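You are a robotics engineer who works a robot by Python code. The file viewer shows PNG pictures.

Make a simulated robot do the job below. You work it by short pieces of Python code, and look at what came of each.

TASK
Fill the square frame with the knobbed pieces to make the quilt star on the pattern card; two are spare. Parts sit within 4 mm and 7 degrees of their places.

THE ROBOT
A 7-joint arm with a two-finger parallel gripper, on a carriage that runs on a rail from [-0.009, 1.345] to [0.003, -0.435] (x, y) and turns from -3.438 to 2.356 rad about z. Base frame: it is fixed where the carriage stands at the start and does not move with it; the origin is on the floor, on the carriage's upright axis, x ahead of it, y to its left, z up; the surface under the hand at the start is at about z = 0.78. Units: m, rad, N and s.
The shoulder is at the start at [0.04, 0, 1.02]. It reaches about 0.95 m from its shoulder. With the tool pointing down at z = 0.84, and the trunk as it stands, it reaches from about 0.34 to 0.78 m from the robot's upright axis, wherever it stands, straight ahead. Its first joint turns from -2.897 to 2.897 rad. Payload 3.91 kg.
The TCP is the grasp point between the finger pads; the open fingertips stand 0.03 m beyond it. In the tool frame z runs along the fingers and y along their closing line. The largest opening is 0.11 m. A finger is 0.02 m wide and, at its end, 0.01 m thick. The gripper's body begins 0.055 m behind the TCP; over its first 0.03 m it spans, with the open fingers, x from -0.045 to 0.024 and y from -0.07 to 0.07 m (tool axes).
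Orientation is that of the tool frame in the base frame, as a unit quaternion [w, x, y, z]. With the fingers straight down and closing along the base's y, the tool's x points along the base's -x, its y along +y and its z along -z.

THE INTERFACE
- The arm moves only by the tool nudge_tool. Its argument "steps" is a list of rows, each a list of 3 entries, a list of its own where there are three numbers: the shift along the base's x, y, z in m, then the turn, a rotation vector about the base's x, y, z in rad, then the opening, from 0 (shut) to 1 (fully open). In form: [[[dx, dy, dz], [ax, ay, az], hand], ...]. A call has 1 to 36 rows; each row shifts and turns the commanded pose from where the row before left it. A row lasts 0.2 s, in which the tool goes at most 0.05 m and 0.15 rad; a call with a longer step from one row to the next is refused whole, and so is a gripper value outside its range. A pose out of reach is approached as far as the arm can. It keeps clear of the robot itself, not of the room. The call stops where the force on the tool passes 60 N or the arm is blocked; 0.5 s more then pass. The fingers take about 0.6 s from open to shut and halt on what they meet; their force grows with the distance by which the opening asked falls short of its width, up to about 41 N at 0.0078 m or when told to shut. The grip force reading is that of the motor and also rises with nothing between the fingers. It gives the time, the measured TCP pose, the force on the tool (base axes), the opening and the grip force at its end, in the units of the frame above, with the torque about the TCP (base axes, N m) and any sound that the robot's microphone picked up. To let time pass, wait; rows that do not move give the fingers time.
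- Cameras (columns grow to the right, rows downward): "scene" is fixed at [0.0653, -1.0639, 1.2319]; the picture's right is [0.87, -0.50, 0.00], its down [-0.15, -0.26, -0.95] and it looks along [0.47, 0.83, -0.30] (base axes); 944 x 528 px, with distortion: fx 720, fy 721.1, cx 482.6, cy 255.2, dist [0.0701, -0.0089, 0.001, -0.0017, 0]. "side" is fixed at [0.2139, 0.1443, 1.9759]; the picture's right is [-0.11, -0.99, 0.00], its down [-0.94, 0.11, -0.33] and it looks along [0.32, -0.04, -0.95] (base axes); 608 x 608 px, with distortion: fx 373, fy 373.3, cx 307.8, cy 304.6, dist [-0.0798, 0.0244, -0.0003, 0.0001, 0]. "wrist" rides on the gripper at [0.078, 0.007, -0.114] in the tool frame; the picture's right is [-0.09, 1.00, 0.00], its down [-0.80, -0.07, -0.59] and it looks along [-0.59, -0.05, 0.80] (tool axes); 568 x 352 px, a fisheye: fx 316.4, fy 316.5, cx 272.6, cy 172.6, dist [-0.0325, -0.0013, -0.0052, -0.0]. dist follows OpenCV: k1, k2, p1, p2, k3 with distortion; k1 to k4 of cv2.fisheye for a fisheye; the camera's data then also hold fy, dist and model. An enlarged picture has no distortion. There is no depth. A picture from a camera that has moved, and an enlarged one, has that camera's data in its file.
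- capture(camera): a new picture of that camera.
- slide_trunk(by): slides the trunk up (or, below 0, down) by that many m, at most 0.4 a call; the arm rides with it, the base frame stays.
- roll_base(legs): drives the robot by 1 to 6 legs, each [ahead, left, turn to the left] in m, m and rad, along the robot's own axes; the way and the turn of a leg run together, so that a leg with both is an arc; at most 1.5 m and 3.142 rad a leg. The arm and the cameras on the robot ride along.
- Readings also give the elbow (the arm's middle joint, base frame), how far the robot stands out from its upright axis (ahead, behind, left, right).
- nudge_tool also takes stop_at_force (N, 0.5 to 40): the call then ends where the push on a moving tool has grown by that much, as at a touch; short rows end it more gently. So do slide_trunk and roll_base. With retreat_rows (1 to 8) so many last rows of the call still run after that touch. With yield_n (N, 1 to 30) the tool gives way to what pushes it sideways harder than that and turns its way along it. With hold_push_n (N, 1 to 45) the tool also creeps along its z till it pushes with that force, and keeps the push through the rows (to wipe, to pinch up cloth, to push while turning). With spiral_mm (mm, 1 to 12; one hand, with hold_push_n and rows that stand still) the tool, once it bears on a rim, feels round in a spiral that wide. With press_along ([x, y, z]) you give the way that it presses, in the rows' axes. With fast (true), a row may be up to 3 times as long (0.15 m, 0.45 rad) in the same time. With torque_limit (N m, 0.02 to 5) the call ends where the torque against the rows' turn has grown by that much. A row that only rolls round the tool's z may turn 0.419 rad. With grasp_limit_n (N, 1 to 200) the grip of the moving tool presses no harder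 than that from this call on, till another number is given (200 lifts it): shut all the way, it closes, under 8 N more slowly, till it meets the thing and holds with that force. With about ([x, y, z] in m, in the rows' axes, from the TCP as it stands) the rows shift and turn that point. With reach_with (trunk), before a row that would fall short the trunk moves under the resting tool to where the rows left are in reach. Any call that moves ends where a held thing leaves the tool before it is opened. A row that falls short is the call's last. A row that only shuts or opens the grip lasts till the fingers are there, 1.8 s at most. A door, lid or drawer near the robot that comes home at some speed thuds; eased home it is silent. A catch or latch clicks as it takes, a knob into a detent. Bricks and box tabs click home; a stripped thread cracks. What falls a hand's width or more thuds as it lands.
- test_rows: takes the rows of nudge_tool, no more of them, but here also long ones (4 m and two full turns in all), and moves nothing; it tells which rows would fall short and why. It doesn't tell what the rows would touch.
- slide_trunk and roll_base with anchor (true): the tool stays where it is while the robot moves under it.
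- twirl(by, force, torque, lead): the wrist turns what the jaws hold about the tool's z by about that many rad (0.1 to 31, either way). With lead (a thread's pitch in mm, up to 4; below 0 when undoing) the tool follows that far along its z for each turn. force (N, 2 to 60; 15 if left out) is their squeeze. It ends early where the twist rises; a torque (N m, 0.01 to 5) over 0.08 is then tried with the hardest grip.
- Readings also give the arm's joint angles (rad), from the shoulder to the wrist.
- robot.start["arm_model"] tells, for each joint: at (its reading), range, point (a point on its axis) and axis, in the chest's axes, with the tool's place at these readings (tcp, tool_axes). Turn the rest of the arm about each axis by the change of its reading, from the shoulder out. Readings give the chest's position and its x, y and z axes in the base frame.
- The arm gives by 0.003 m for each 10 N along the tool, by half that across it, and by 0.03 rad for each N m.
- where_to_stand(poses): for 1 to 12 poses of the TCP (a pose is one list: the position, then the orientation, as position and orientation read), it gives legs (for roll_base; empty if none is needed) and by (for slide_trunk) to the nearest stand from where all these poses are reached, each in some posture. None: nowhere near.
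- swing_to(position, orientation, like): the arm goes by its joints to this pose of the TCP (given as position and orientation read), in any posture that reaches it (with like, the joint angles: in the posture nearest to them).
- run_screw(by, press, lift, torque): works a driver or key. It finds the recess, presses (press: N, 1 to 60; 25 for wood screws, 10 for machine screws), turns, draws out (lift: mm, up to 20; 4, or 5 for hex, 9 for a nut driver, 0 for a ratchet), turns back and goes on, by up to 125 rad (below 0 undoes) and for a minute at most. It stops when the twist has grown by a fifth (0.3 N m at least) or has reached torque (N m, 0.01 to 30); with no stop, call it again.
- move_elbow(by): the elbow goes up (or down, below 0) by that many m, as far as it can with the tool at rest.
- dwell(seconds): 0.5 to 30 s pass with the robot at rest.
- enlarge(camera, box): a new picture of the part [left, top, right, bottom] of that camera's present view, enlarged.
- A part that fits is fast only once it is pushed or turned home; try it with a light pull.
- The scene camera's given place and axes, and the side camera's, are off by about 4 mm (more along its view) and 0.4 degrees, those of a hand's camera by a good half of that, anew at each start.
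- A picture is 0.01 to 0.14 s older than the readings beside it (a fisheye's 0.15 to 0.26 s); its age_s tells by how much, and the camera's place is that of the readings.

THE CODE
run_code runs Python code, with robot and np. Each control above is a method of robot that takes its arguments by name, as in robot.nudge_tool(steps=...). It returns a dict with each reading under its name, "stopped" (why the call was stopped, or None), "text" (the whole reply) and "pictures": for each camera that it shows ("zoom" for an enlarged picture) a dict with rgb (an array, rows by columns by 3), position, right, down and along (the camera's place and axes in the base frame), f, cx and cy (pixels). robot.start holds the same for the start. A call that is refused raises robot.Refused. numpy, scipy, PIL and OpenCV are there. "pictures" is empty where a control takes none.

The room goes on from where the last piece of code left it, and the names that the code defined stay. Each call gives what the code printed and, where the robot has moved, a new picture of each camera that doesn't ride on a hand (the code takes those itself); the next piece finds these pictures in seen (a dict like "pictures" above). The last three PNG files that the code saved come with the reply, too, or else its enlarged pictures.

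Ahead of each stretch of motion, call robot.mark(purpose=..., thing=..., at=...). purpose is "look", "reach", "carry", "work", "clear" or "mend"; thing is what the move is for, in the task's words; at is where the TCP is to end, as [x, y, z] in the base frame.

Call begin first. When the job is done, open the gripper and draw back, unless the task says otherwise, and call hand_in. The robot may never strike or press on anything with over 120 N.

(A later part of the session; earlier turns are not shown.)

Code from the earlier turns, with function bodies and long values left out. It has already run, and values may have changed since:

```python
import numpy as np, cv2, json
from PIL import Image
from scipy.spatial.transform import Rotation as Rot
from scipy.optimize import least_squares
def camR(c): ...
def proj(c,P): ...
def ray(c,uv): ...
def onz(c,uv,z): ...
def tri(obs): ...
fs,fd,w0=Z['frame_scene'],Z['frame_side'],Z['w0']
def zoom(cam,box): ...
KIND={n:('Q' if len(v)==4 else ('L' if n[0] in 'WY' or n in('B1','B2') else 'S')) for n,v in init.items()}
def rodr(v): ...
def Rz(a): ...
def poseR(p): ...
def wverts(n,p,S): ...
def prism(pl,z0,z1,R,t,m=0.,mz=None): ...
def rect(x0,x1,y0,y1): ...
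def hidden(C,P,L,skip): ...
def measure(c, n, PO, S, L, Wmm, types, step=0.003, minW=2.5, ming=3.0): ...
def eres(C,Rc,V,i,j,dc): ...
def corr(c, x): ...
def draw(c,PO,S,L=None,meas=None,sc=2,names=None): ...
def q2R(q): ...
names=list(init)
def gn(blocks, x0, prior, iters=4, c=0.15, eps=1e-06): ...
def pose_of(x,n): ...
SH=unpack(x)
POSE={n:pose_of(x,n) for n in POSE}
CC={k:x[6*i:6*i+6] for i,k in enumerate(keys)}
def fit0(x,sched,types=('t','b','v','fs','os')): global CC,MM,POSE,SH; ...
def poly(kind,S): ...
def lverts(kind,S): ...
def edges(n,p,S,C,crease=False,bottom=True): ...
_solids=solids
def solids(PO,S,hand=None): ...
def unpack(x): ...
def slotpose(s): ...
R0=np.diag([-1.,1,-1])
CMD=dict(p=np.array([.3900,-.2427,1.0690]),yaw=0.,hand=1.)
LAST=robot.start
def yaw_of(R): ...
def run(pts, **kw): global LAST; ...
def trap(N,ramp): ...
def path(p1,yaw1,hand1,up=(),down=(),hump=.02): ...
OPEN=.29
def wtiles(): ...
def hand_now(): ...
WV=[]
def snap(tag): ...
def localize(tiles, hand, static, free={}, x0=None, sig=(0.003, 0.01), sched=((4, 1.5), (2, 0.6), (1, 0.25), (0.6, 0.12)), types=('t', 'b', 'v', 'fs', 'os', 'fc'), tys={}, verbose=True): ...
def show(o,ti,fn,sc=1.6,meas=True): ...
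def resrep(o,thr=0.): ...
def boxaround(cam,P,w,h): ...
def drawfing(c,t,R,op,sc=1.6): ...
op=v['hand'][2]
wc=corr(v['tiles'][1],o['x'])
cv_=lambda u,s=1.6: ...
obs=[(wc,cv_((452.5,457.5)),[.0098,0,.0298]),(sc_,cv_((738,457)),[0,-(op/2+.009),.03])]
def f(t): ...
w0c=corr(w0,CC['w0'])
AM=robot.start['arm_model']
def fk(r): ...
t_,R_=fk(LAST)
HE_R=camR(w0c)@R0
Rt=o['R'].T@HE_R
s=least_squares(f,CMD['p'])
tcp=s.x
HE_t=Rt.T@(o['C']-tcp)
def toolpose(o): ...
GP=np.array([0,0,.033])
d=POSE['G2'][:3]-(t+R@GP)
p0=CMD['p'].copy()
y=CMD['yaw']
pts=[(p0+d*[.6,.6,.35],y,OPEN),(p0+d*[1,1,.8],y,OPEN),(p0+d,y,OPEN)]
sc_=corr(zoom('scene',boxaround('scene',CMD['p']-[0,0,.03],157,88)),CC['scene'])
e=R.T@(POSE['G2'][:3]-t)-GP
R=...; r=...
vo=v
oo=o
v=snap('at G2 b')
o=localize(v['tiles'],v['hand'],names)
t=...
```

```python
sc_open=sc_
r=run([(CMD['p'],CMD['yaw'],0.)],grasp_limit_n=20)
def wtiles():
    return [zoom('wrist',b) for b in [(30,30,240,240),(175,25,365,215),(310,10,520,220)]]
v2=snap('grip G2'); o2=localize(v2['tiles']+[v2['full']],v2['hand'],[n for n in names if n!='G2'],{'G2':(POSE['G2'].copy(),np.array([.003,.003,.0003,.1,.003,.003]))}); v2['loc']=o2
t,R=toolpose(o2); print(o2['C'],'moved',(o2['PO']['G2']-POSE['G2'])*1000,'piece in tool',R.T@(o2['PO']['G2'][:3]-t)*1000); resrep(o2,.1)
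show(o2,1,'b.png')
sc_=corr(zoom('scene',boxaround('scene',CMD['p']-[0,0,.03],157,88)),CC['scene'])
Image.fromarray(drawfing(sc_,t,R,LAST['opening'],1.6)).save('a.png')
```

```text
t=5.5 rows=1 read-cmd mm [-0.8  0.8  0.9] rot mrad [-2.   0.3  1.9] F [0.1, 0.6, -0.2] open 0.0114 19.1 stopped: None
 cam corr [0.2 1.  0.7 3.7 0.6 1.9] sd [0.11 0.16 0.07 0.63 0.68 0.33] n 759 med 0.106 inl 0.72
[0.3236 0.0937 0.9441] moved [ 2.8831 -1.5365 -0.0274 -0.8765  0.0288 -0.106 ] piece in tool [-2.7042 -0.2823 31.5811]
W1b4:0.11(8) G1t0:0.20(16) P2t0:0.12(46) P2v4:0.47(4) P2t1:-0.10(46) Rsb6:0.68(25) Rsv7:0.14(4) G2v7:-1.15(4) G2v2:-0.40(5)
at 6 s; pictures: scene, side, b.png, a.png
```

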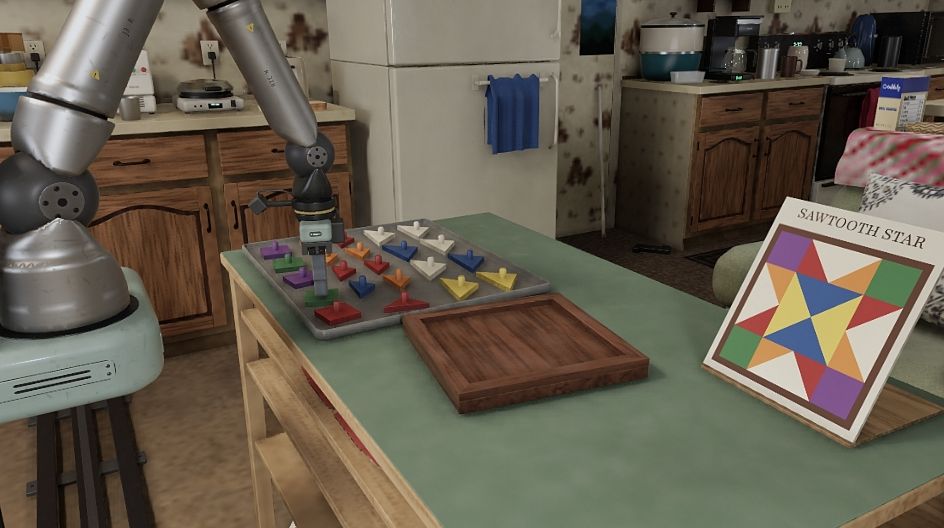

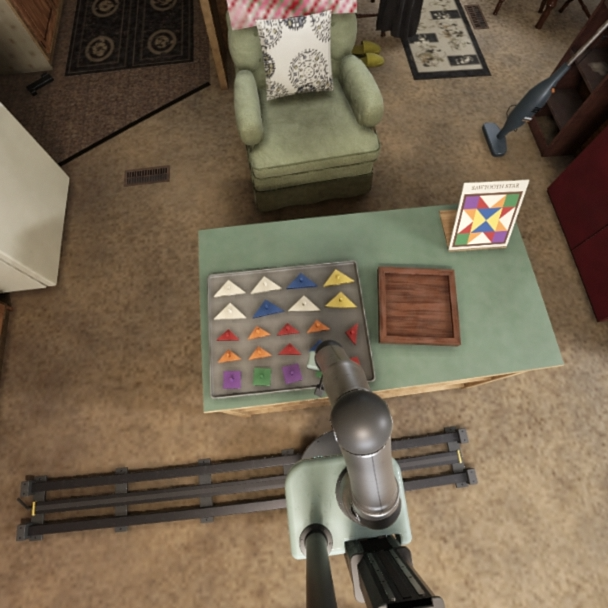

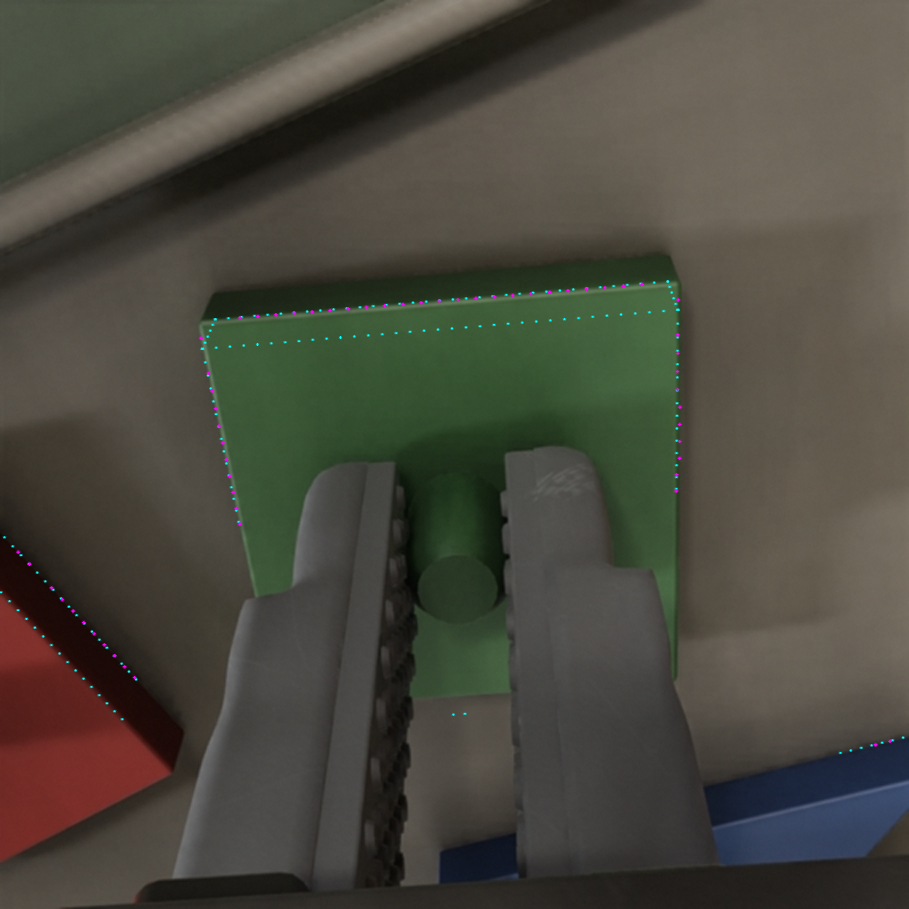

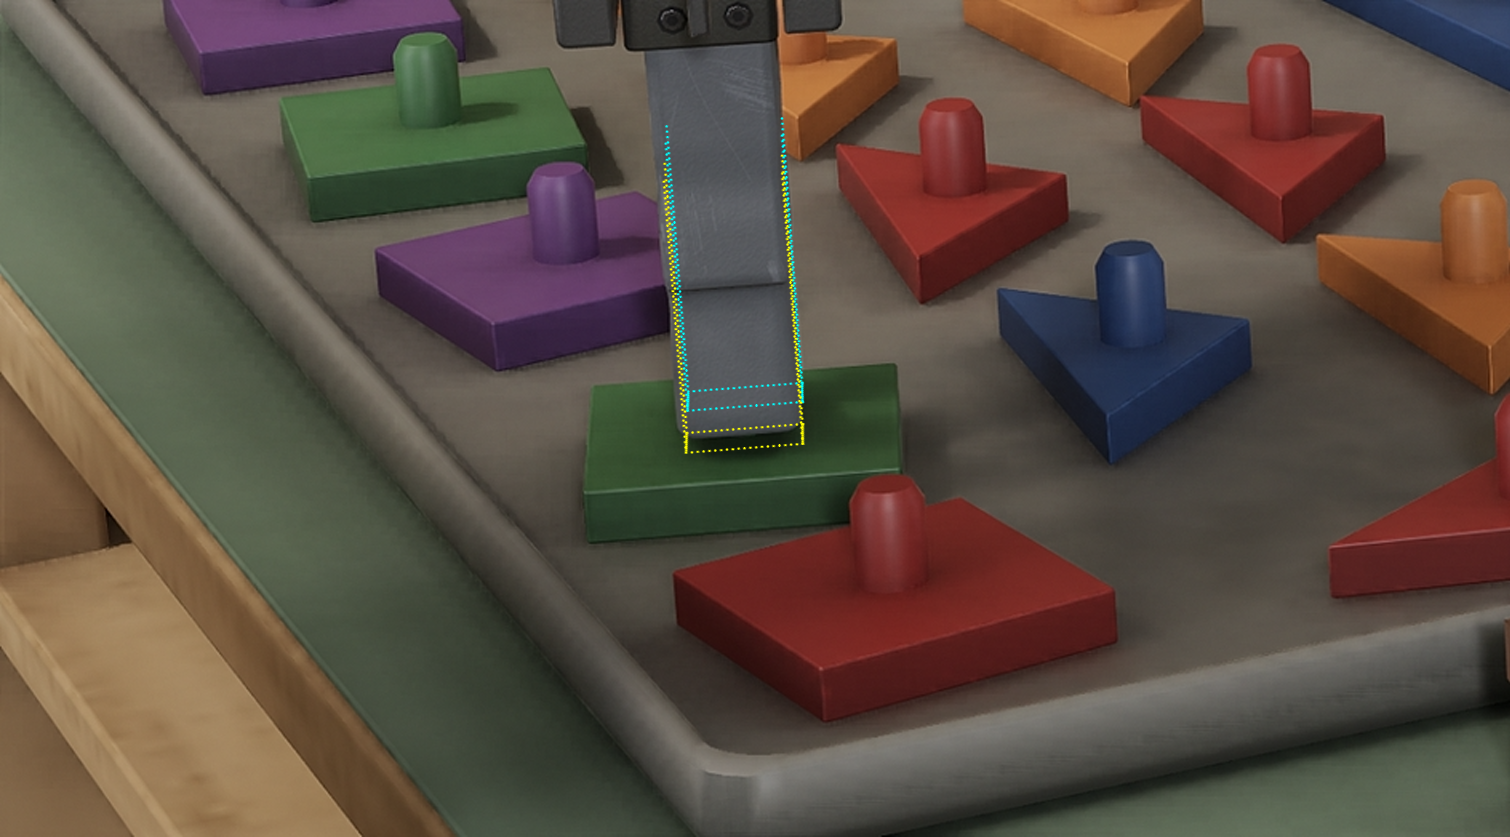

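```python
def feat(a,wl):
    l=np.log(np.maximum(a,0)+12.); m=l.mean(-1,keepdims=True); return np.concatenate([l-m,wl*m],-1)
def samp(im,X): return cv2.remap(im,X[...,0].astype(np.float32),X[...,1].astype(np.float32),cv2.INTER_CUBIC,borderMode=cv2.BORDER_REPLICATE)
def measure(c,n,PO,S,L,Wmm,types,step=.003,minW=2.,ming=2.5):
    C=c['position']; out=[]
    if '_f' not in c: c['_f']=cv2.GaussianBlur(c['rgb'].astype(np.float32),(0,0),0.8)
    im=c['_f']; Hh,Ww=im.shape[:2]; Rc=camR(c); ctr=PO[n][:3]
    if n!='F' and (ctr-C)@Rc[2]<.45*np.linalg.norm(ctr-C): return out
    V,E=edges(n,PO[n],S,C,True,True)
    inb=lambda uv:(uv[:,0]>4)&(uv[:,0]<Ww-5)&(uv[:,1]>4)&(uv[:,1]<Hh-5)
    if n!='F':
        k=(len(V)-2)//2; Pi=np.concatenate([V[i]+np.linspace(0,1,9)[:-1,None]*(V[(i+1)%k]-V[i]) for i in range(k)]); Pi=ctr+(Pi-ctr)*.75
        Pi=Pi[(Pi-C)@Rc[2]>.02]; ui=proj(c,Pi); ok=inb(ui)
        if ok.sum()<3: return out
        ok&=~hidden(C,Pi,L,(n,))
        if ok.sum()<3: return out
        fw=.5 if n[0]=='W' else .12; ref=np.median(feat(samp(im,ui[ok][None])[0],fw),0)
    for i,j,ty in E:
        if ty not in types: continue
        l=np.linalg.norm(V[j]-V[i]); m=.003 if ty!='v' else .0025
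        s=np.linspace(m,l-m,max(2,int((l-2*m)/step)))/l
        P=V[i]+s[:,None]*(V[j]-V[i]); P=P[((P-C)@Rc[2])>0.02]
        if not len(P): continue
        uv=proj(c,P); ok=inb(uv)
        if not ok.any(): continue
        P=P[ok];uv=uv[ok]; e=(V[j]-V[i])/l
        nw=np.cross(e,P-C); nw/=np.linalg.norm(nw,axis=1)[:,None]
        if n!='F': nw*=np.sign(nw[0]@(P[0]-ctr))
        if ty in('b','c','fc','oc') and .012<abs(nw[0,2])<.13: continue
        ok=~hidden(C,P,L,(n,))
        if ty in('b','v','fb','fc'): ok&=~hidden(C,P+nw*.001,L,(n,))&~hidden(C,P-nw*.001,L,(n,))
        if ty in('fc','fs'):   # not next to a placed piece
            Q=P+np.cross([0,0,1.],e)*.004+[0,0,-.004]
            for nm,(N,d) in L:
                if nm in KIND and nm!='F': ok&=~((Q@N.T-d).max(1)<.001)
        if not ok.any(): continue
        P=P[ok];uv=uv[ok];nw=nw[ok]
        t=proj(c,P+e*1e-4)-uv; t/=np.linalg.norm(t,axis=1)[:,None]; nn=np.c_[-t[:,1],t[:,0]]
        pp=((proj(c,P+nw*.001)-uv)*nn).sum(1); nn*=np.sign(pp)[:,None]; ppm=np.median(abs(pp)); W=np.ceil(max(minW,Wmm*ppm))
        o=np.arange(-W-3,W+3.01,.5); prof=0
        for a in (-2,-1,0,1,2): prof=prof+samp(im,uv[:,None,:]+o[None,:,None]*nn[:,None,:]+a*t[:,None,:])/5
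        g=(prof[:,2:]-prof[:,:-2])[:,4:-4]; gl=g.mean(2,keepdims=True); oo=o[5:-5]
        wl=1. if (n[0] in 'WF' or ty=='c') else .35
        G=np.sqrt(((g-gl)**2).sum(2)+3*(wl*gl[...,0])**2)
        if n!='F' and ty!='c':
            dd=np.linalg.norm(feat(prof,fw)-ref,axis=2); w=np.maximum(0,dd[:,10:]-dd[:,:-10])/(.15+dd[:,:-10])
        elif ty=='os':
            rg=np.log(prof[...,0]+12)-np.log(prof[...,1]+12); w=np.maximum(0,rg[:,:-10]-rg[:,10:])*4
        else: w=np.ones_like(G)
        pk=np.zeros_like(G,bool); pk[:,1:-1]=(G[:,1:-1]>=G[:,:-2])&(G[:,1:-1]>G[:,2:])
        Sg=np.sqrt(G)*w*pk; k=Sg.argmax(1); r=np.arange(len(k)); ok=pk[r,k]&(G[r,k]>ming)&(w[r,k]>.15); k=np.clip(k,1,G.shape[1]-2)
        a,b,cc=G[r,k-1],G[r,k],G[r,k+1]; off=oo[k]+.25*(a-cc)/np.minimum(a-2*b+cc,-1e-6)
        q=(uv+off[:,None]*nn)[ok]
        if len(q): out.append((n,i,j,ty,q,ray(c,q)@Rc.T))
    return out
def solids(PO,S,hand=None):
    L=_solids({k:v for k,v in PO.items() if k!='F'},S,None)
    if 'F' in PO:
        p=PO['F']
        for k in range(4): L.append(('F',prism(rect(S['fi'],S['fo'],-S['fo'],S['fo']),-.028,-S['cz'],poseR(p)@Rz(k*np.pi/2),p[:3],0,0)))
    if hand is not None:
        t,R,op=hand
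        for s in (1,-1):
            y0,y1=sorted([s*op/2,s*(op/2+.0115)]); L.append(('H',prism(rect(-.0105,.0105,y0,y1),-.06,.03,R,t,.0015)))
            y0,y1=sorted([s*op/2,s*(op/2+.0165)]); L.append(('H',prism(rect(-.011,.011,y0,y1),-.06,.006,R,t,.0015)))
        L.append(('H',prism(rect(-.045,.021,-.07,.07),-.10,-.054,R,t,.002)))
        L.append(('H',prism(rect(-.04,.04,-.045,.045),-.3,-.09,R,t,.003)))
    return L
def topose(t,R):
    yaw=np.arctan2(R[1,0]-R[0,1],R[0,0]+R[1,1]); rv=Rot.from_matrix(R@Rz(-yaw)).as_rotvec(); return np.r_[t,yaw,rv[0],rv[1]]
def multifit(groups,free,hand,sched=((1.5,.5),(.9,.25),(.55,.12)),PO0=None):
    # groups: list of dict(tiles,x,sig,objs); free: name->(pose, sigma)
    fn_=list(free); G=len(groups)
    x=np.concatenate([g['x'] for g in groups]+[free[n][0] for n in fn_]); pm=x.copy(); ps=np.concatenate([g['sig'] for g in groups]+[free[n][1] for n in fn_])
    base=dict(POSE if PO0 is None else PO0)
    for W,cc in sched:
        PO=dict(base); PO.update({n:x[6*(G+i):6*(G+i+1)] for i,n in enumerate(fn_)}); L=solids(PO,SH,hand); blocks=[];info=[];MM={}
        types=('t','b','v','os')+(('fs','fc') if W<1.6 else ())
        for gi,g in enumerate(groups):
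            ct=[corr(t,x[6*gi:6*gi+6]) for t in g['tiles']]
            for n in g['objs']:
                ms=[]
                for ti,t in enumerate(ct):
                    m=measure(t,n,PO,SH,L,W,types,step=.002); ms+=m; MM.setdefault((gi,ti),[]).extend(m)
                if not ms: continue
                o=6*(G+fn_.index(n)) if n in fn_ else None
                def fn(x,ms=ms,n=n,o=o,gi=gi,V0=wverts(n,PO[n],SH),C0=g['tiles'][0]['position'],Rc0=camR(g['tiles'][0])):
                    V=V0 if o is None else wverts(n,x[o:o+6],SH); C=C0+x[6*gi:6*gi+3]; R=Rc0@rodr(x[6*gi+3:6*gi+6]).T
                    return np.concatenate([eres(C,R,V,m[1],m[2],m[5]) for m in ms])
                idx=(list(range(6*gi,6*gi+6)) if max(g['sig'])>2e-6 else [])+([] if o is None else list(range(o,o+6)))
                blocks.append((idx,fn,max(.3,2*cc)*g.get('w',1))); info.append((gi,n,ms))
        x,cov,R=gn(blocks,x,(pm,ps),4,cc)
    res={}
    for (gi,n,ms),r in zip(info,R):
        o=0
        for m in ms: res.setdefault((f'{gi}{n}' if G>1 else n,m[1],m[3]),[]).extend(r[o:o+len(m[4])]); o+=len(m[4])
    ra=np.concatenate(R); sd=np.sqrt(np.diag(cov)); PO=dict(base); PO.update({n:x[6*(G+i):6*(G+i+1)].copy() for i,n in enumerate(fn_)})
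    t0=groups[0]['tiles'][0]
    return dict(x=x[:6],X=x,C=t0['position']+x[:3],R=camR(t0)@rodr(x[3:6]).T,PO=PO,MM=MM,res=res,sd=sd,n=len(ra),med=round(float(np.median(abs(ra))),3),inl=round(float(np.mean(abs(ra)<.2)),2),hand=hand,groups=groups)
def show(o,gi,ti,fn,sc=1.5,meas=True):
    Image.fromarray(draw(corr(o['groups'][gi]['tiles'][ti],o['X'][6*gi:6*gi+6]),o['PO'],SH,solids(o['PO'],SH,o['hand']),o['MM'].get((gi,ti)) if meas else None,sc)).save(fn)
FIX=np.ones(6)*1e-6
def x_for(c,t,R):
    return np.r_[t+R@HE_t-c['position'],Rot.from_matrix((HE_R@R.T).T@camR(c)).as_rotvec()]
o2=multifit([dict(tiles=v2['tiles'],x=np.zeros(6),sig=[.002]*3+[.005]*3,objs=names),dict(tiles=[sc_],x=np.zeros(6),sig=FIX,objs=['G2'])],{'G2':(POSE['G2'].copy(),np.array([.002,.002,.0002,.1,.002,.002]))},v2['hand'],((2.5,1),(1.5,.5),(.9,.25),(.55,.12)))
print(o2['C'],o2['x']*1000,o2['n'],o2['med'],o2['inl'],(o2['PO']['G2']-POSE['G2'])*1000); resrep(o2)
Rt=o2['R'].T@HE_R; op=v2['hand'][2]; wc=corr(v2['tiles'][1],o2['x'])
obs=[(wc,cv_((450,457)),[.0098,0,.0298]),(sc_,cv_((740,436)),[0,-(op/2+.009),.03])]
s=least_squares(f,CMD['p']); tcp=s.x; print((tcp-CMD['p'])*1000,s.fun,Rt.T@(o2['C']-tcp),'piece in tool',Rt.T@(o2['PO']['G2'][:3]-tcp)*1000)
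show(o2,0,1,'a.png')
```

```text
[0.3237 0.0938 0.944 ] [0.3203 1.1318 0.5826 2.5448 0.5635 2.2689] 460 0.049 0.97 [-0.0155 -0.3943 -0.1069 -1.5379  1.3033 -0.8777]
0O1b4:0.05(18) 0O1t2:0.10(22) 0O4b4:0.02(10) 0O4t2:-0.06(11) 0R4t0:0.07(14) 0R4b4:0.03(34) 0R4t2:0.01(15) 0P2t0:0.03(23) 0P2t1:-0.03(23) 0P2b6:-0.00(23) 0P2b7:-0.08(23) 0G2b6:-0.01(28) 0G2t3:-0.10(24) 0G2v7:0.17(4) 0G2t0:-0.10(4) 0G2t1:-0.13(12) 0Rst0:-0.05(24) 0Rsb5:-0.02(37) 0Rsb6:-0.08(23) 0Rst3:0.00(16) 1G2t1:-0.06(11) 1G2t2:-0.01(23) 1G2b7:-0.13(18)
[-0.9338  0.6277  1.8902] [-0.0148 -0.0841  0.0106 -0.0288  0.0364  0.0724] [ 0.0776  0.0079 -0.1135] piece in tool [-0.0829 -0.035  33.5872]
at 6 s; pictures: a.png
```

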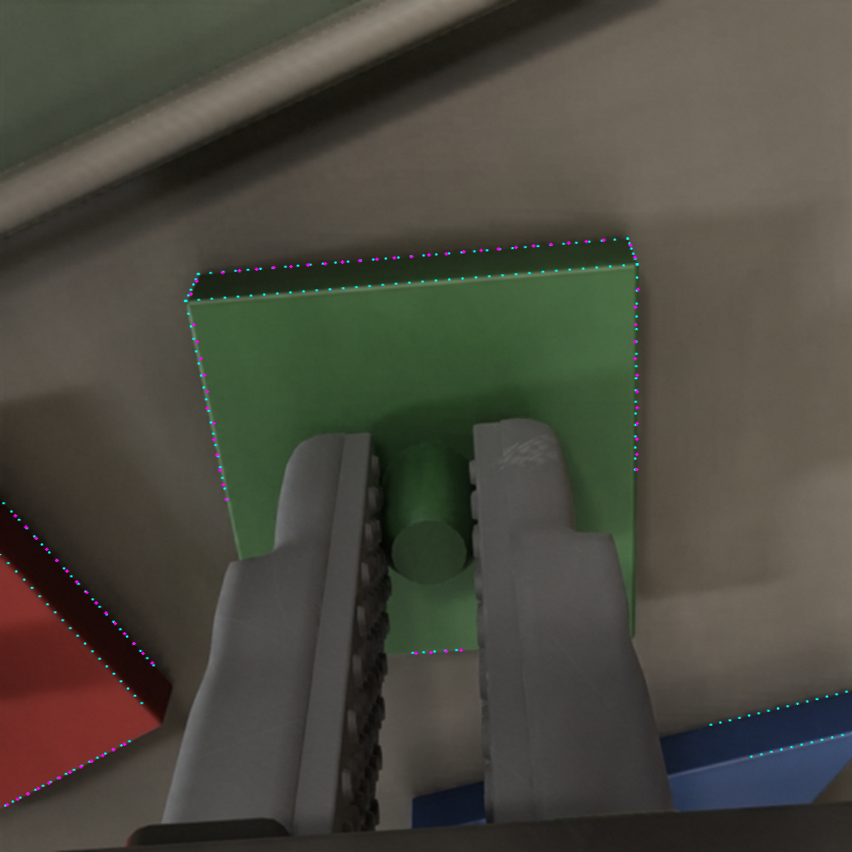

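```python
HE_t=Rt.T@(o2['C']-tcp)
def multifit(groups,free,hand,sched=((1.5,.5),(.9,.25),(.55,.12)),held=None):
    fn_=list(free); G=len(groups)
    x=np.concatenate([g['x'] for g in groups]+[free[n][0] for n in fn_]); pm=x.copy(); ps=np.concatenate([g['sig'] for g in groups]+[free[n][1] for n in fn_])
    t0=groups[0]['tiles'][0]; Cw=t0['position']
    def poses(x):
        PO=dict(POSE); PO.update({n:x[6*(G+i):6*(G+i+1)].copy() for i,n in enumerate(fn_)}); h=hand
        dR=rodr(x[3:6])
        if held: PO[held]=topose(dR@(PO[held][:3]-Cw)+Cw+x[:3],dR@poseR(PO[held]))
        if groups[0].get('wrist'): h=(dR@(hand[0]-Cw)+Cw+x[:3],dR@hand[1],hand[2])
        return PO,h
    for W,cc in sched:
        PO,h=poses(x); L=solids(PO,SH,h); blocks=[];info=[];MM={}
        types=('t','b','v','os')+(('fs','fc') if W<1.6 else ())
        for gi,g in enumerate(groups):
            ct=[corr(t,x[6*gi:6*gi+6]) for t in g['tiles']]
            for n in g['objs']:
                ms=[]
                for ti,t in enumerate(ct):
                    m=measure(t,n,PO,SH,L,W,types,step=.002); ms+=m; MM.setdefault((gi,ti),[]).extend(m)
                if not ms: continue
                o=6*(G+fn_.index(n)) if n in fn_ else None
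                def fn(x,ms=ms,n=n,o=o,gi=gi,V0=wverts(n,PO[n],SH),C0=g['tiles'][0]['position'],Rc0=camR(g['tiles'][0])):
                    V=V0 if o is None else wverts(n,x[o:o+6],SH); C=C0+x[6*gi:6*gi+3]; R=Rc0@rodr(x[6*gi+3:6*gi+6]).T
                    if n==held: V=(V-Cw)@rodr(x[3:6]).T+Cw+x[:3]
                    return np.concatenate([eres(C,R,V,m[1],m[2],m[5]) for m in ms])
                idx=set((list(range(6*gi,6*gi+6)) if max(g['sig'])>2e-6 else [])+([] if o is None else list(range(o,o+6)))+(list(range(6)) if n==held else []))
                if idx: blocks.append((sorted(idx),fn,max(.3,2*cc)*g.get('w',1))); info.append((gi,n,ms))
        x,cov,R=gn(blocks,x,(pm,ps),4,cc)
    res={}
    for (gi,n,ms),r in zip(info,R):
        o=0
        for m in ms: res.setdefault((f'{gi}{n}' if G>1 else n,m[1],m[3]),[]).extend(r[o:o+len(m[4])]); o+=len(m[4])
    ra=np.concatenate(R); sd=np.sqrt(np.diag(cov)); PO,h=poses(x); out={}
    if held:
        J=np.array([(poses(x+np.eye(len(x))[k]*1e-6)[0][held]-PO[held])/1e-6 for k in range(len(x))]).T; out['hsd']=np.sqrt(np.diag(J@cov@J.T))
    return dict(out,x=x[:6],X=x,C=Cw+x[:3],R=camR(t0)@rodr(x[3:6]).T,PO=PO,MM=MM,res=res,sd=sd,n=len(ra),med=round(float(np.median(abs(ra))),3),inl=round(float(np.mean(abs(ra)<.2)),2),hand=h,groups=groups)
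wrap=lambda a:(a+np.pi)%(2*np.pi)-np.pi
OFF={'tray':np.array([-.0007,.0006,.0015]),'frame':np.array([-.0007,0,0.])}   # (tcp in the model) - (commanded)
def inhand(o,n):
    t,R=toolpose(o); return R.T@(o['PO'][n][:3]-t),R.T@poseR(o['PO'][n])
HELD=('G2',)+inhand(o2,'G2'); PLACED={}
def look(tag,where,held=None,free={},wide=True,scene=True):
    v=snap(tag); tf,Rf=fk(LAST); t=(np.array(LAST['position'])+tf)/2+OFF[where]*.5; R=Rot.from_matrix([Rf,Rf,v['hand'][1]]).mean().as_matrix()
    tiles=[corr(c,x_for(c,t,R)) for c in v['tiles']]; hand=(t,R,LAST['opening']); fr=dict(free)
    if held: fr[held[0]]=(topose(t+R@held[1],R@held[2]),np.array([.0007,.0007,.0002,.03,.004,.004]))
    gs=[dict(tiles=tiles,x=np.zeros(6),sig=[.002]*3+[.003]*3,objs=list(POSE),wrist=True)]
    if fr and scene:
        v['scene']=zoom('scene',boxaround('scene',t-[0,0,.035],157,88)); gs.append(dict(tiles=[corr(v['scene'],CC['scene'])],x=np.zeros(6),sig=FIX,objs=list(fr),w=1.5))
    o=multifit(gs,fr,hand,(((2.8,1.),) if wide else ())+((1.5,.5),(.9,.25),(.55,.12)),held[0] if held else None); v['loc']=o
    t2,R2=toolpose(o); o['t'],o['Rt']=t2,R2
    print(f' [{tag}] tcp-cmd',np.round((t2-CMD['p'])*1000,2),'rot',np.round(Rot.from_matrix(R2@(Rz(CMD['yaw'])@R0).T).as_rotvec()*1000,1),'tcp-read',np.round((t2-t+OFF[where]*.5)*1000,1),np.round(o['x'][3:]*1000,1),'n',o['n'],o['med'],o['inl'])
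    if held:
        a,b=inhand(o,held[0]); print('   slip mm',np.round((a-held[1])*1000,2),'mrad',np.round(Rot.from_matrix(b@held[2].T).as_rotvec()*1000,1),'sd',np.round(o['hsd'][:4]*1000,2))
    return o
def yawerr(n,p,s):
    e=wrap(slotpose(s)[3]-p[3]); return (e+np.pi/4)%(np.pi/2)-np.pi/4 if KIND[n]=='Q' else e
def still(pts,k=1): return pts+[pts[-1]]*k
THING={'G':'green square piece','P':'purple square piece','W':'white triangle piece','B':'blue triangle piece','Y':'yellow triangle piece','R':'red triangle piece','O':'orange triangle piece'}
def carry(s,sign=0,hover=.0135):
    n=HELD[0]; Rc=Rz(CMD['yaw'])@R0; p=topose(CMD['p']+Rc@HELD[1],Rc@HELD[2]); e=yawerr(n,p,s)
    if sign and np.sign(e)!=sign: e+=sign*2*np.pi
    y=CMD['yaw']+e; fin=slotpose(s)[:3]-Rz(y)@R0@HELD[1]-OFF['frame']
    robot.mark(purpose='carry',thing=THING[n[0]],at=[float(a) for a in fin])
    r=run(still(path(fin+[0,0,hover],y,0.,up=(.012,.026),down=(.016,.009,.003),hump=.03)))
    o=look('hover '+s,'frame',HELD); p=o['PO'][n]
    print('   to go',np.round((slotpose(s)[:3]-p[:3])*1000,2),'deg',round(np.degrees(yawerr(n,p,s)),2),'tilt',np.round(p[4:]*1000,1)); return o
o=carry('G_FR',hover=.016); resrep(o)
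show(o,0,1,'a.png'); show(o,1,0,'b.png',1.3); show(o,0,2,'c.png')
```

```text
t=9.4 rows=19 read-cmd mm [-0.8 -1.2 -1.1] rot mrad [ 0.2  2.  -2.4] F [0.7, 0.8, -0.2] open 0.0114 19.8 stopped: None
 [hover G_FR] tcp-cmd [-1.5  -1.5   0.57] rot [ 6.2 -0.1 -0.8] tcp-read [-0.3  0.1  1.2] [ 5.5 -1.4  3.1] n 303 0.031 0.8
   slip mm [-0.02 -0.11  0.13] mrad [-0.   0.2 -0.3] sd [0.17 0.08 0.12 3.72]
   to go [  0.8    1.41 -16.44] deg 0.03 tilt [10.  -0.3]
0G2b6:0.00(28) 0G2t3:-0.03(24) 0G2v7:0.13(4) 0G2t1:-0.32(12) 0Ffc3:0.01(42) 0Ffc0:0.01(92) 0Ffc1:0.03(24) 1G2t0:0.65(14) 1G2t1:0.26(8) 1G2b6:-0.68(23) 1G2b7:-0.04(23)
at 9 s; pictures: scene, side, a.png, b.png, c.png
```

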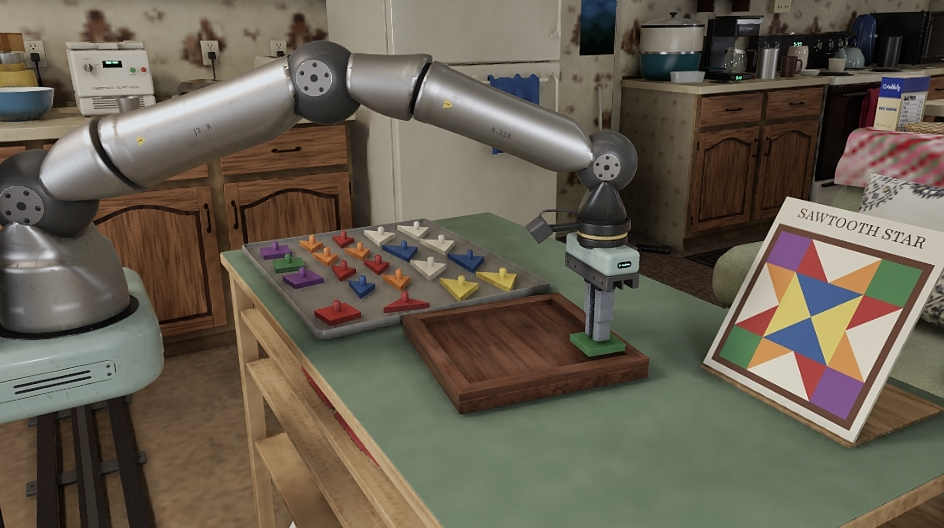

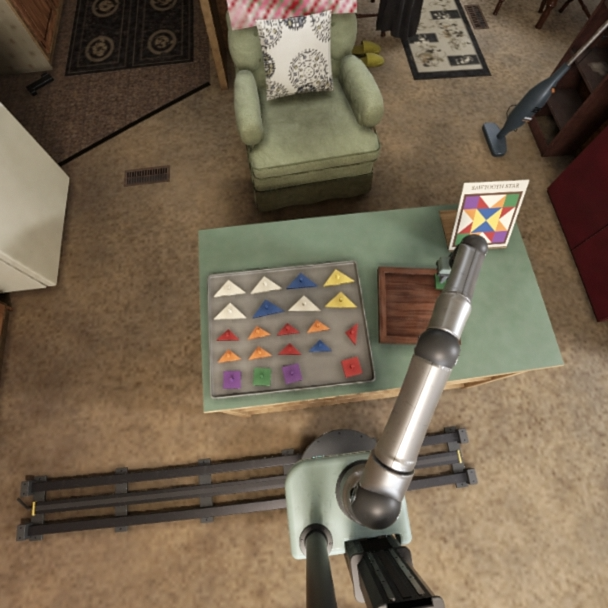

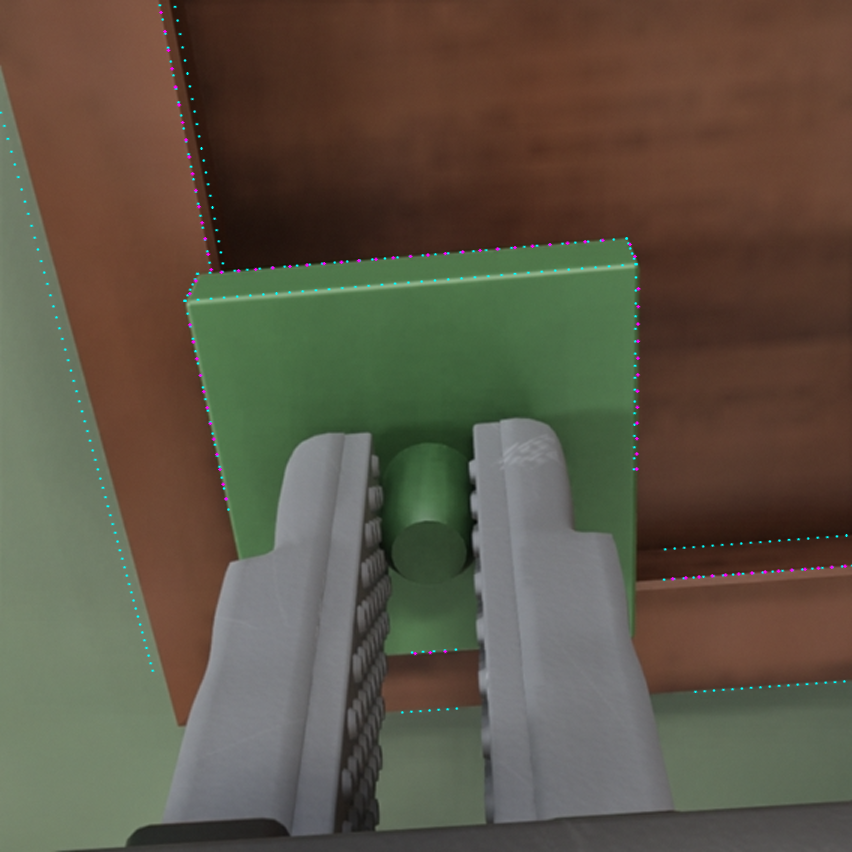

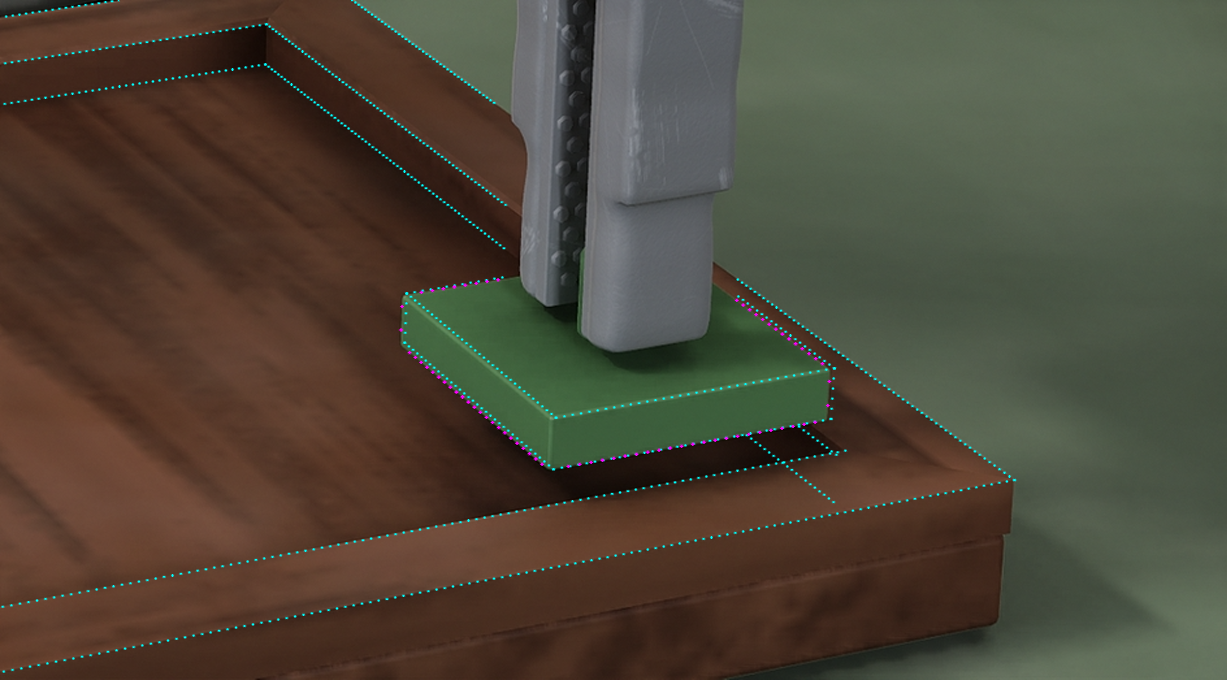

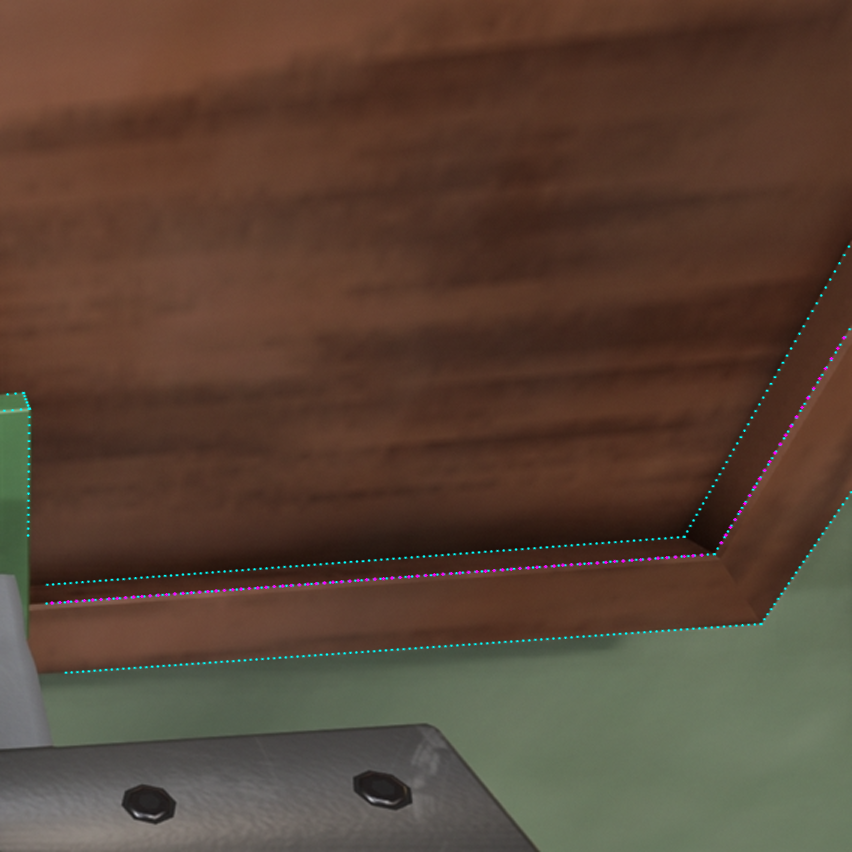

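```python
def measure(c,n,PO,S,L,Wmm,types,step=.003,minW=2.,ming=2.5):
    C=c['position']; out=[]
    if '_f' not in c: c['_f']=cv2.GaussianBlur(c['rgb'].astype(np.float32),(0,0),0.8)
    im=c['_f']; Hh,Ww=im.shape[:2]; Rc=camR(c); ctr=PO[n][:3]
    if n!='F' and (ctr-C)@Rc[2]<.45*np.linalg.norm(ctr-C): return out
    V,E=edges(n,PO[n],S,C,True,True)
    inb=lambda uv:(uv[:,0]>4)&(uv[:,0]<Ww-5)&(uv[:,1]>4)&(uv[:,1]<Hh-5)
    if n!='F':
        k=(len(V)-2)//2; Pi=np.concatenate([V[i]+np.linspace(0,1,9)[:-1,None]*(V[(i+1)%k]-V[i]) for i in range(k)]); Pi=ctr+(Pi-ctr)*.75
        Pi=Pi[(Pi-C)@Rc[2]>.02]; ui=proj(c,Pi); ok=inb(ui)
        if ok.sum()<3: return out
        ok&=~hidden(C,Pi,L,(n,))
        if ok.sum()<3: return out
        fw=.5 if n[0]=='W' else .12; ref=np.median(feat(samp(im,ui[ok][None])[0],fw),0)
    for i,j,ty in E:
        if ty not in types: continue
        l=np.linalg.norm(V[j]-V[i]); m=.003 if ty!='v' else .0025
        s=np.linspace(m,l-m,max(2,int((l-2*m)/step)))/l
        P=V[i]+s[:,None]*(V[j]-V[i]); P=P[((P-C)@Rc[2])>0.02]
        if not len(P): continue
        uv=proj(c,P); ok=inb(uv)
        if not ok.any(): continue
        P=P[ok];uv=uv[ok]; e=(V[j]-V[i])/l
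        nw=np.cross(e,P-C); nw/=np.linalg.norm(nw,axis=1)[:,None]
        nw*=np.sign(nw[0]@(P[0]-ctr))
        if ty in('b','c','oc') and .012<abs(nw[0,2])<.13: continue
        if ty=='fc' and abs(nw[0,2])<.25: continue
        ok=~hidden(C,P,L,(n,))
        if ty in('b','v','fb','fc'): ok&=~hidden(C,P+nw*.001,L,(n,))&~hidden(C,P-nw*.001,L,(n,))
        if ty in('fc','fs'):   # not next to a placed piece
            Q=P+np.cross([0,0,1.],e)*.004+[0,0,-.004]
            for nm,(N,d) in L:
                if nm in KIND and nm!='F': ok&=~((Q@N.T-d).max(1)<.001)
        if not ok.any(): continue
        P=P[ok];uv=uv[ok];nw=nw[ok]
        t=proj(c,P+e*1e-4)-uv; t/=np.linalg.norm(t,axis=1)[:,None]; nn=np.c_[-t[:,1],t[:,0]]
        pp=((proj(c,P+nw*.001)-uv)*nn).sum(1); nn*=np.sign(pp)[:,None]; ppm=np.median(abs(pp)); W=np.ceil(max(minW,Wmm*ppm))
        o=np.arange(-W-3,W+3.01,.5); prof=0
        for a in (-2,-1,0,1,2): prof=prof+samp(im,uv[:,None,:]+o[None,:,None]*nn[:,None,:]+a*t[:,None,:])/5
        g=(prof[:,2:]-prof[:,:-2])[:,4:-4]; gl=g.mean(2,keepdims=True); oo=o[5:-5]
        wl=1. if (n[0] in 'WF' or ty=='c') else .35
        G=np.sqrt(((g-gl)**2).sum(2)+3*(wl*gl[...,0])**2)
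        if n!='F' and ty!='c':
            dd=np.linalg.norm(feat(prof,fw)-ref,axis=2); w=np.maximum(0,dd[:,10:]-dd[:,:-10])/(.15+dd[:,:-10])
        elif ty=='os':
            rg=np.log(np.maximum(prof[...,0],0)+12)-np.log(np.maximum(prof[...,1],0)+12); w=np.maximum(0,rg[:,:-10]-rg[:,10:])*4
        elif ty in('fc','fs'): w=(gl[...,0]>0)*1.
        else: w=np.ones_like(G)
        pk=np.zeros_like(G,bool); pk[:,1:-1]=(G[:,1:-1]>=G[:,:-2])&(G[:,1:-1]>G[:,2:])
        Sg=np.sqrt(G)*w*pk; k=Sg.argmax(1); r=np.arange(len(k)); ok=pk[r,k]&(G[r,k]>ming)&(w[r,k]>.15); k=np.clip(k,1,G.shape[1]-2)
        a,b,cc=G[r,k-1],G[r,k],G[r,k+1]; off=oo[k]+.25*(a-cc)/np.minimum(a-2*b+cc,-1e-6)
        q=(uv+off[:,None]*nn)[ok]
        if len(q): out.append((n,i,j,ty,q,ray(c,q)@Rc.T))
    return out
def togo(o,s):
    n=HELD[0]; p=o['PO'][n]; print('   to go',np.round((slotpose(s)[:3]-p[:3])*1000,2),'deg',round(np.degrees(yawerr(n,p,s)),2),'tilt',np.round(p[4:]*1000,1))
oa=look('hover','frame',HELD,scene=False); togo(oa,'G_FR'); resrep(oa)
o=look('hover','frame',HELD); togo(o,'G_FR'); resrep(o)
show(o,0,1,'a.png'); show(o,1,0,'b.png',1.3)
```

```text
[hover] tcp-cmd [-2.62 -2.06  2.33] rot [ 1.9  1.5 -3.1] tcp-read [-1.4 -0.5  3. ] [1.3 0.2 0.8] n 406 0.011 0.98
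   slip mm [ 0.06 -0.02 -0.14] mrad [ 0.4  0.1 -0.6] sd [0.15 0.15 0.27 3.82]
   to go [  2.02   2.01 -18.47] deg 0.15 tilt [5.3 1.3]
G2b6:-0.01(28) G2t3:-0.04(24) G2v7:0.11(4) G2t1:-0.21(12) Fos7:-0.00(98) Ffc0:0.00(91) Fos4:-0.00(104) Ffc1:0.00(24) Fos5:0.01(16)
 [hover] tcp-cmd [-2.58 -2.16  2.2 ] rot [ 2.6  1.1 -2.7] tcp-read [-1.4 -0.6  2.8] [ 2.  -0.2  1.2] n 443 0.019 0.9
   slip mm [ 0.02 -0.07 -0.01] mrad [-0.1 -0.2 -0.7] sd [0.14 0.14 0.26 3.81]
   to go [  1.95   2.14 -18.21] deg 0.12 tilt [6.5 0.5]
0G2b6:-0.01(28) 0G2t3:-0.03(24) 0G2v7:0.13(4) 0G2t1:-0.30(12) 0Fos7:0.00(100) 0Ffc0:0.01(93) 0Fos4:-0.00(104) 0Ffc1:0.04(24) 0Fos5:-0.01(16) 1G2t1:1.19(8) 1G2b7:-1.01(23)
at 9 s; pictures: a.png, b.png
```

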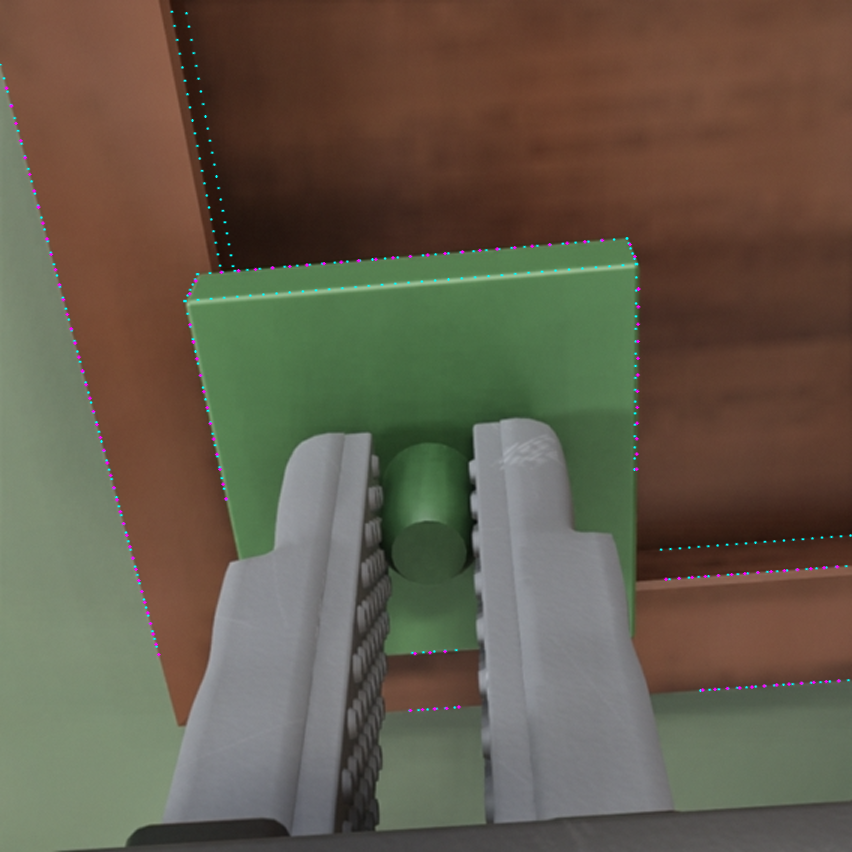

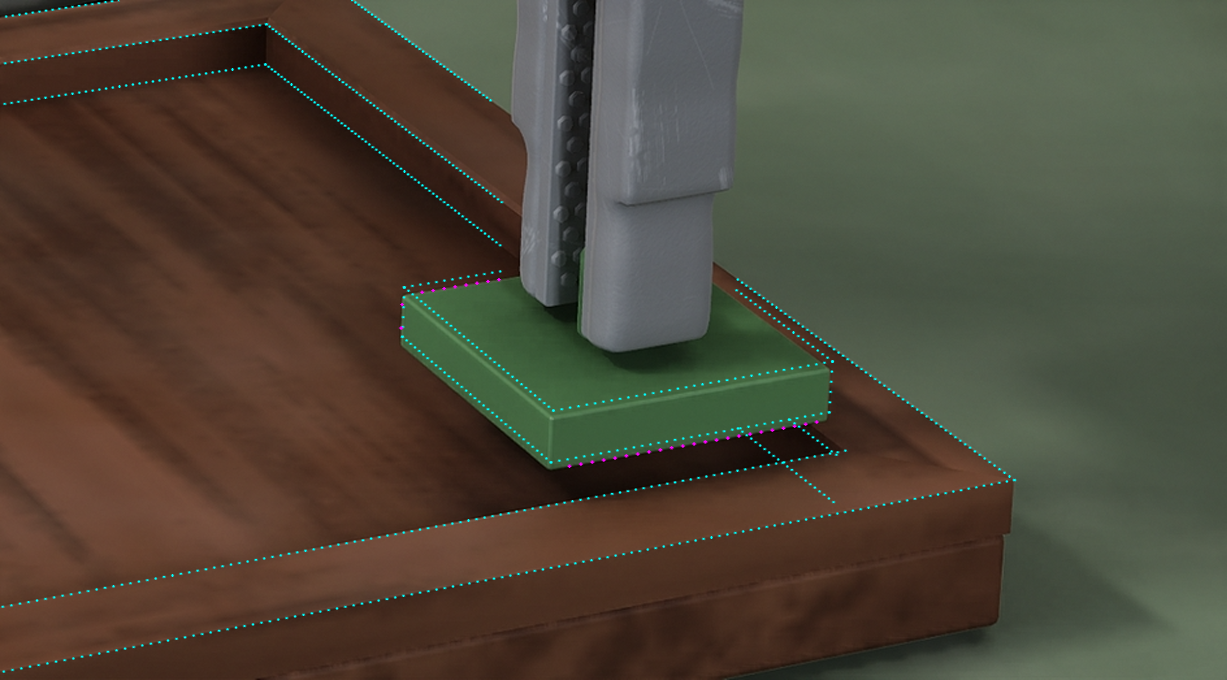

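```python
print([t['age_s'] for t in WV[-1]['tiles']],WV[-1]['scene']['age_s'])
LAST=robot.dwell(seconds=.5); print(LAST['time'],np.array(LAST['position'])-CMD['p'],LAST['force'])
oa=look('hover','frame',HELD,scene=False); togo(oa,'G_FR'); resrep(oa)
o=look('hover','frame',HELD); togo(o,'G_FR'); resrep(o)
show(o,1,0,'b.png',1.3)
```

```text
[0.197, 0.197, 0.197] 0.076
9.9 [-0.0007 -0.0012 -0.0009] [0.2, 0.3, -0.4]
 [hover] tcp-cmd [-2.83 -2.07  0.71] rot [ 1.5  1.2 -3.5] tcp-read [-1.4 -0.5  1.2] [ 0.4 -0.6  0.6] n 403 0.013 0.98
   slip mm [ 0.06 -0.02 -0.14] mrad [ 0.4  0.1 -0.6] sd [0.15 0.15 0.27 3.82]
   to go [  2.23   2.03 -16.85] deg 0.17 tilt [4.9 0.9]
G2b6:-0.01(28) G2t3:-0.05(24) G2v7:0.12(4) G2t1:-0.21(12) Fos7:0.00(97) Ffc0:-0.00(91) Fos4:0.01(104) Ffc1:-0.01(23) Fos5:0.01(15)
 [hover] tcp-cmd [-2.85 -2.01  0.79] rot [ 1.1  1.5 -3.8] tcp-read [-1.5 -0.5  1.3] [ 0.  -0.3  0.4] n 475 0.014 1.0
   slip mm [ 0.08 -0.   -0.19] mrad [ 1.5  0.3 -0.5] sd [0.09 0.08 0.08 3.44]
   to go [  2.28   1.97 -16.97] deg 0.19 tilt [3.5 1.6]
0G2b6:-0.01(28) 0G2t3:-0.05(24) 0G2v7:0.12(4) 0G2t1:-0.18(12) 0Fos7:0.00(97) 0Ffc0:-0.00(91) 0Fos4:0.01(104) 0Ffc1:-0.02(23) 0Fos5:0.03(15) 1G2t0:0.01(14) 1G2t1:0.02(8) 1G2b6:0.00(23) 1G2b7:0.02(23)
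at 10 s; pictures: scene, side, b.png
```

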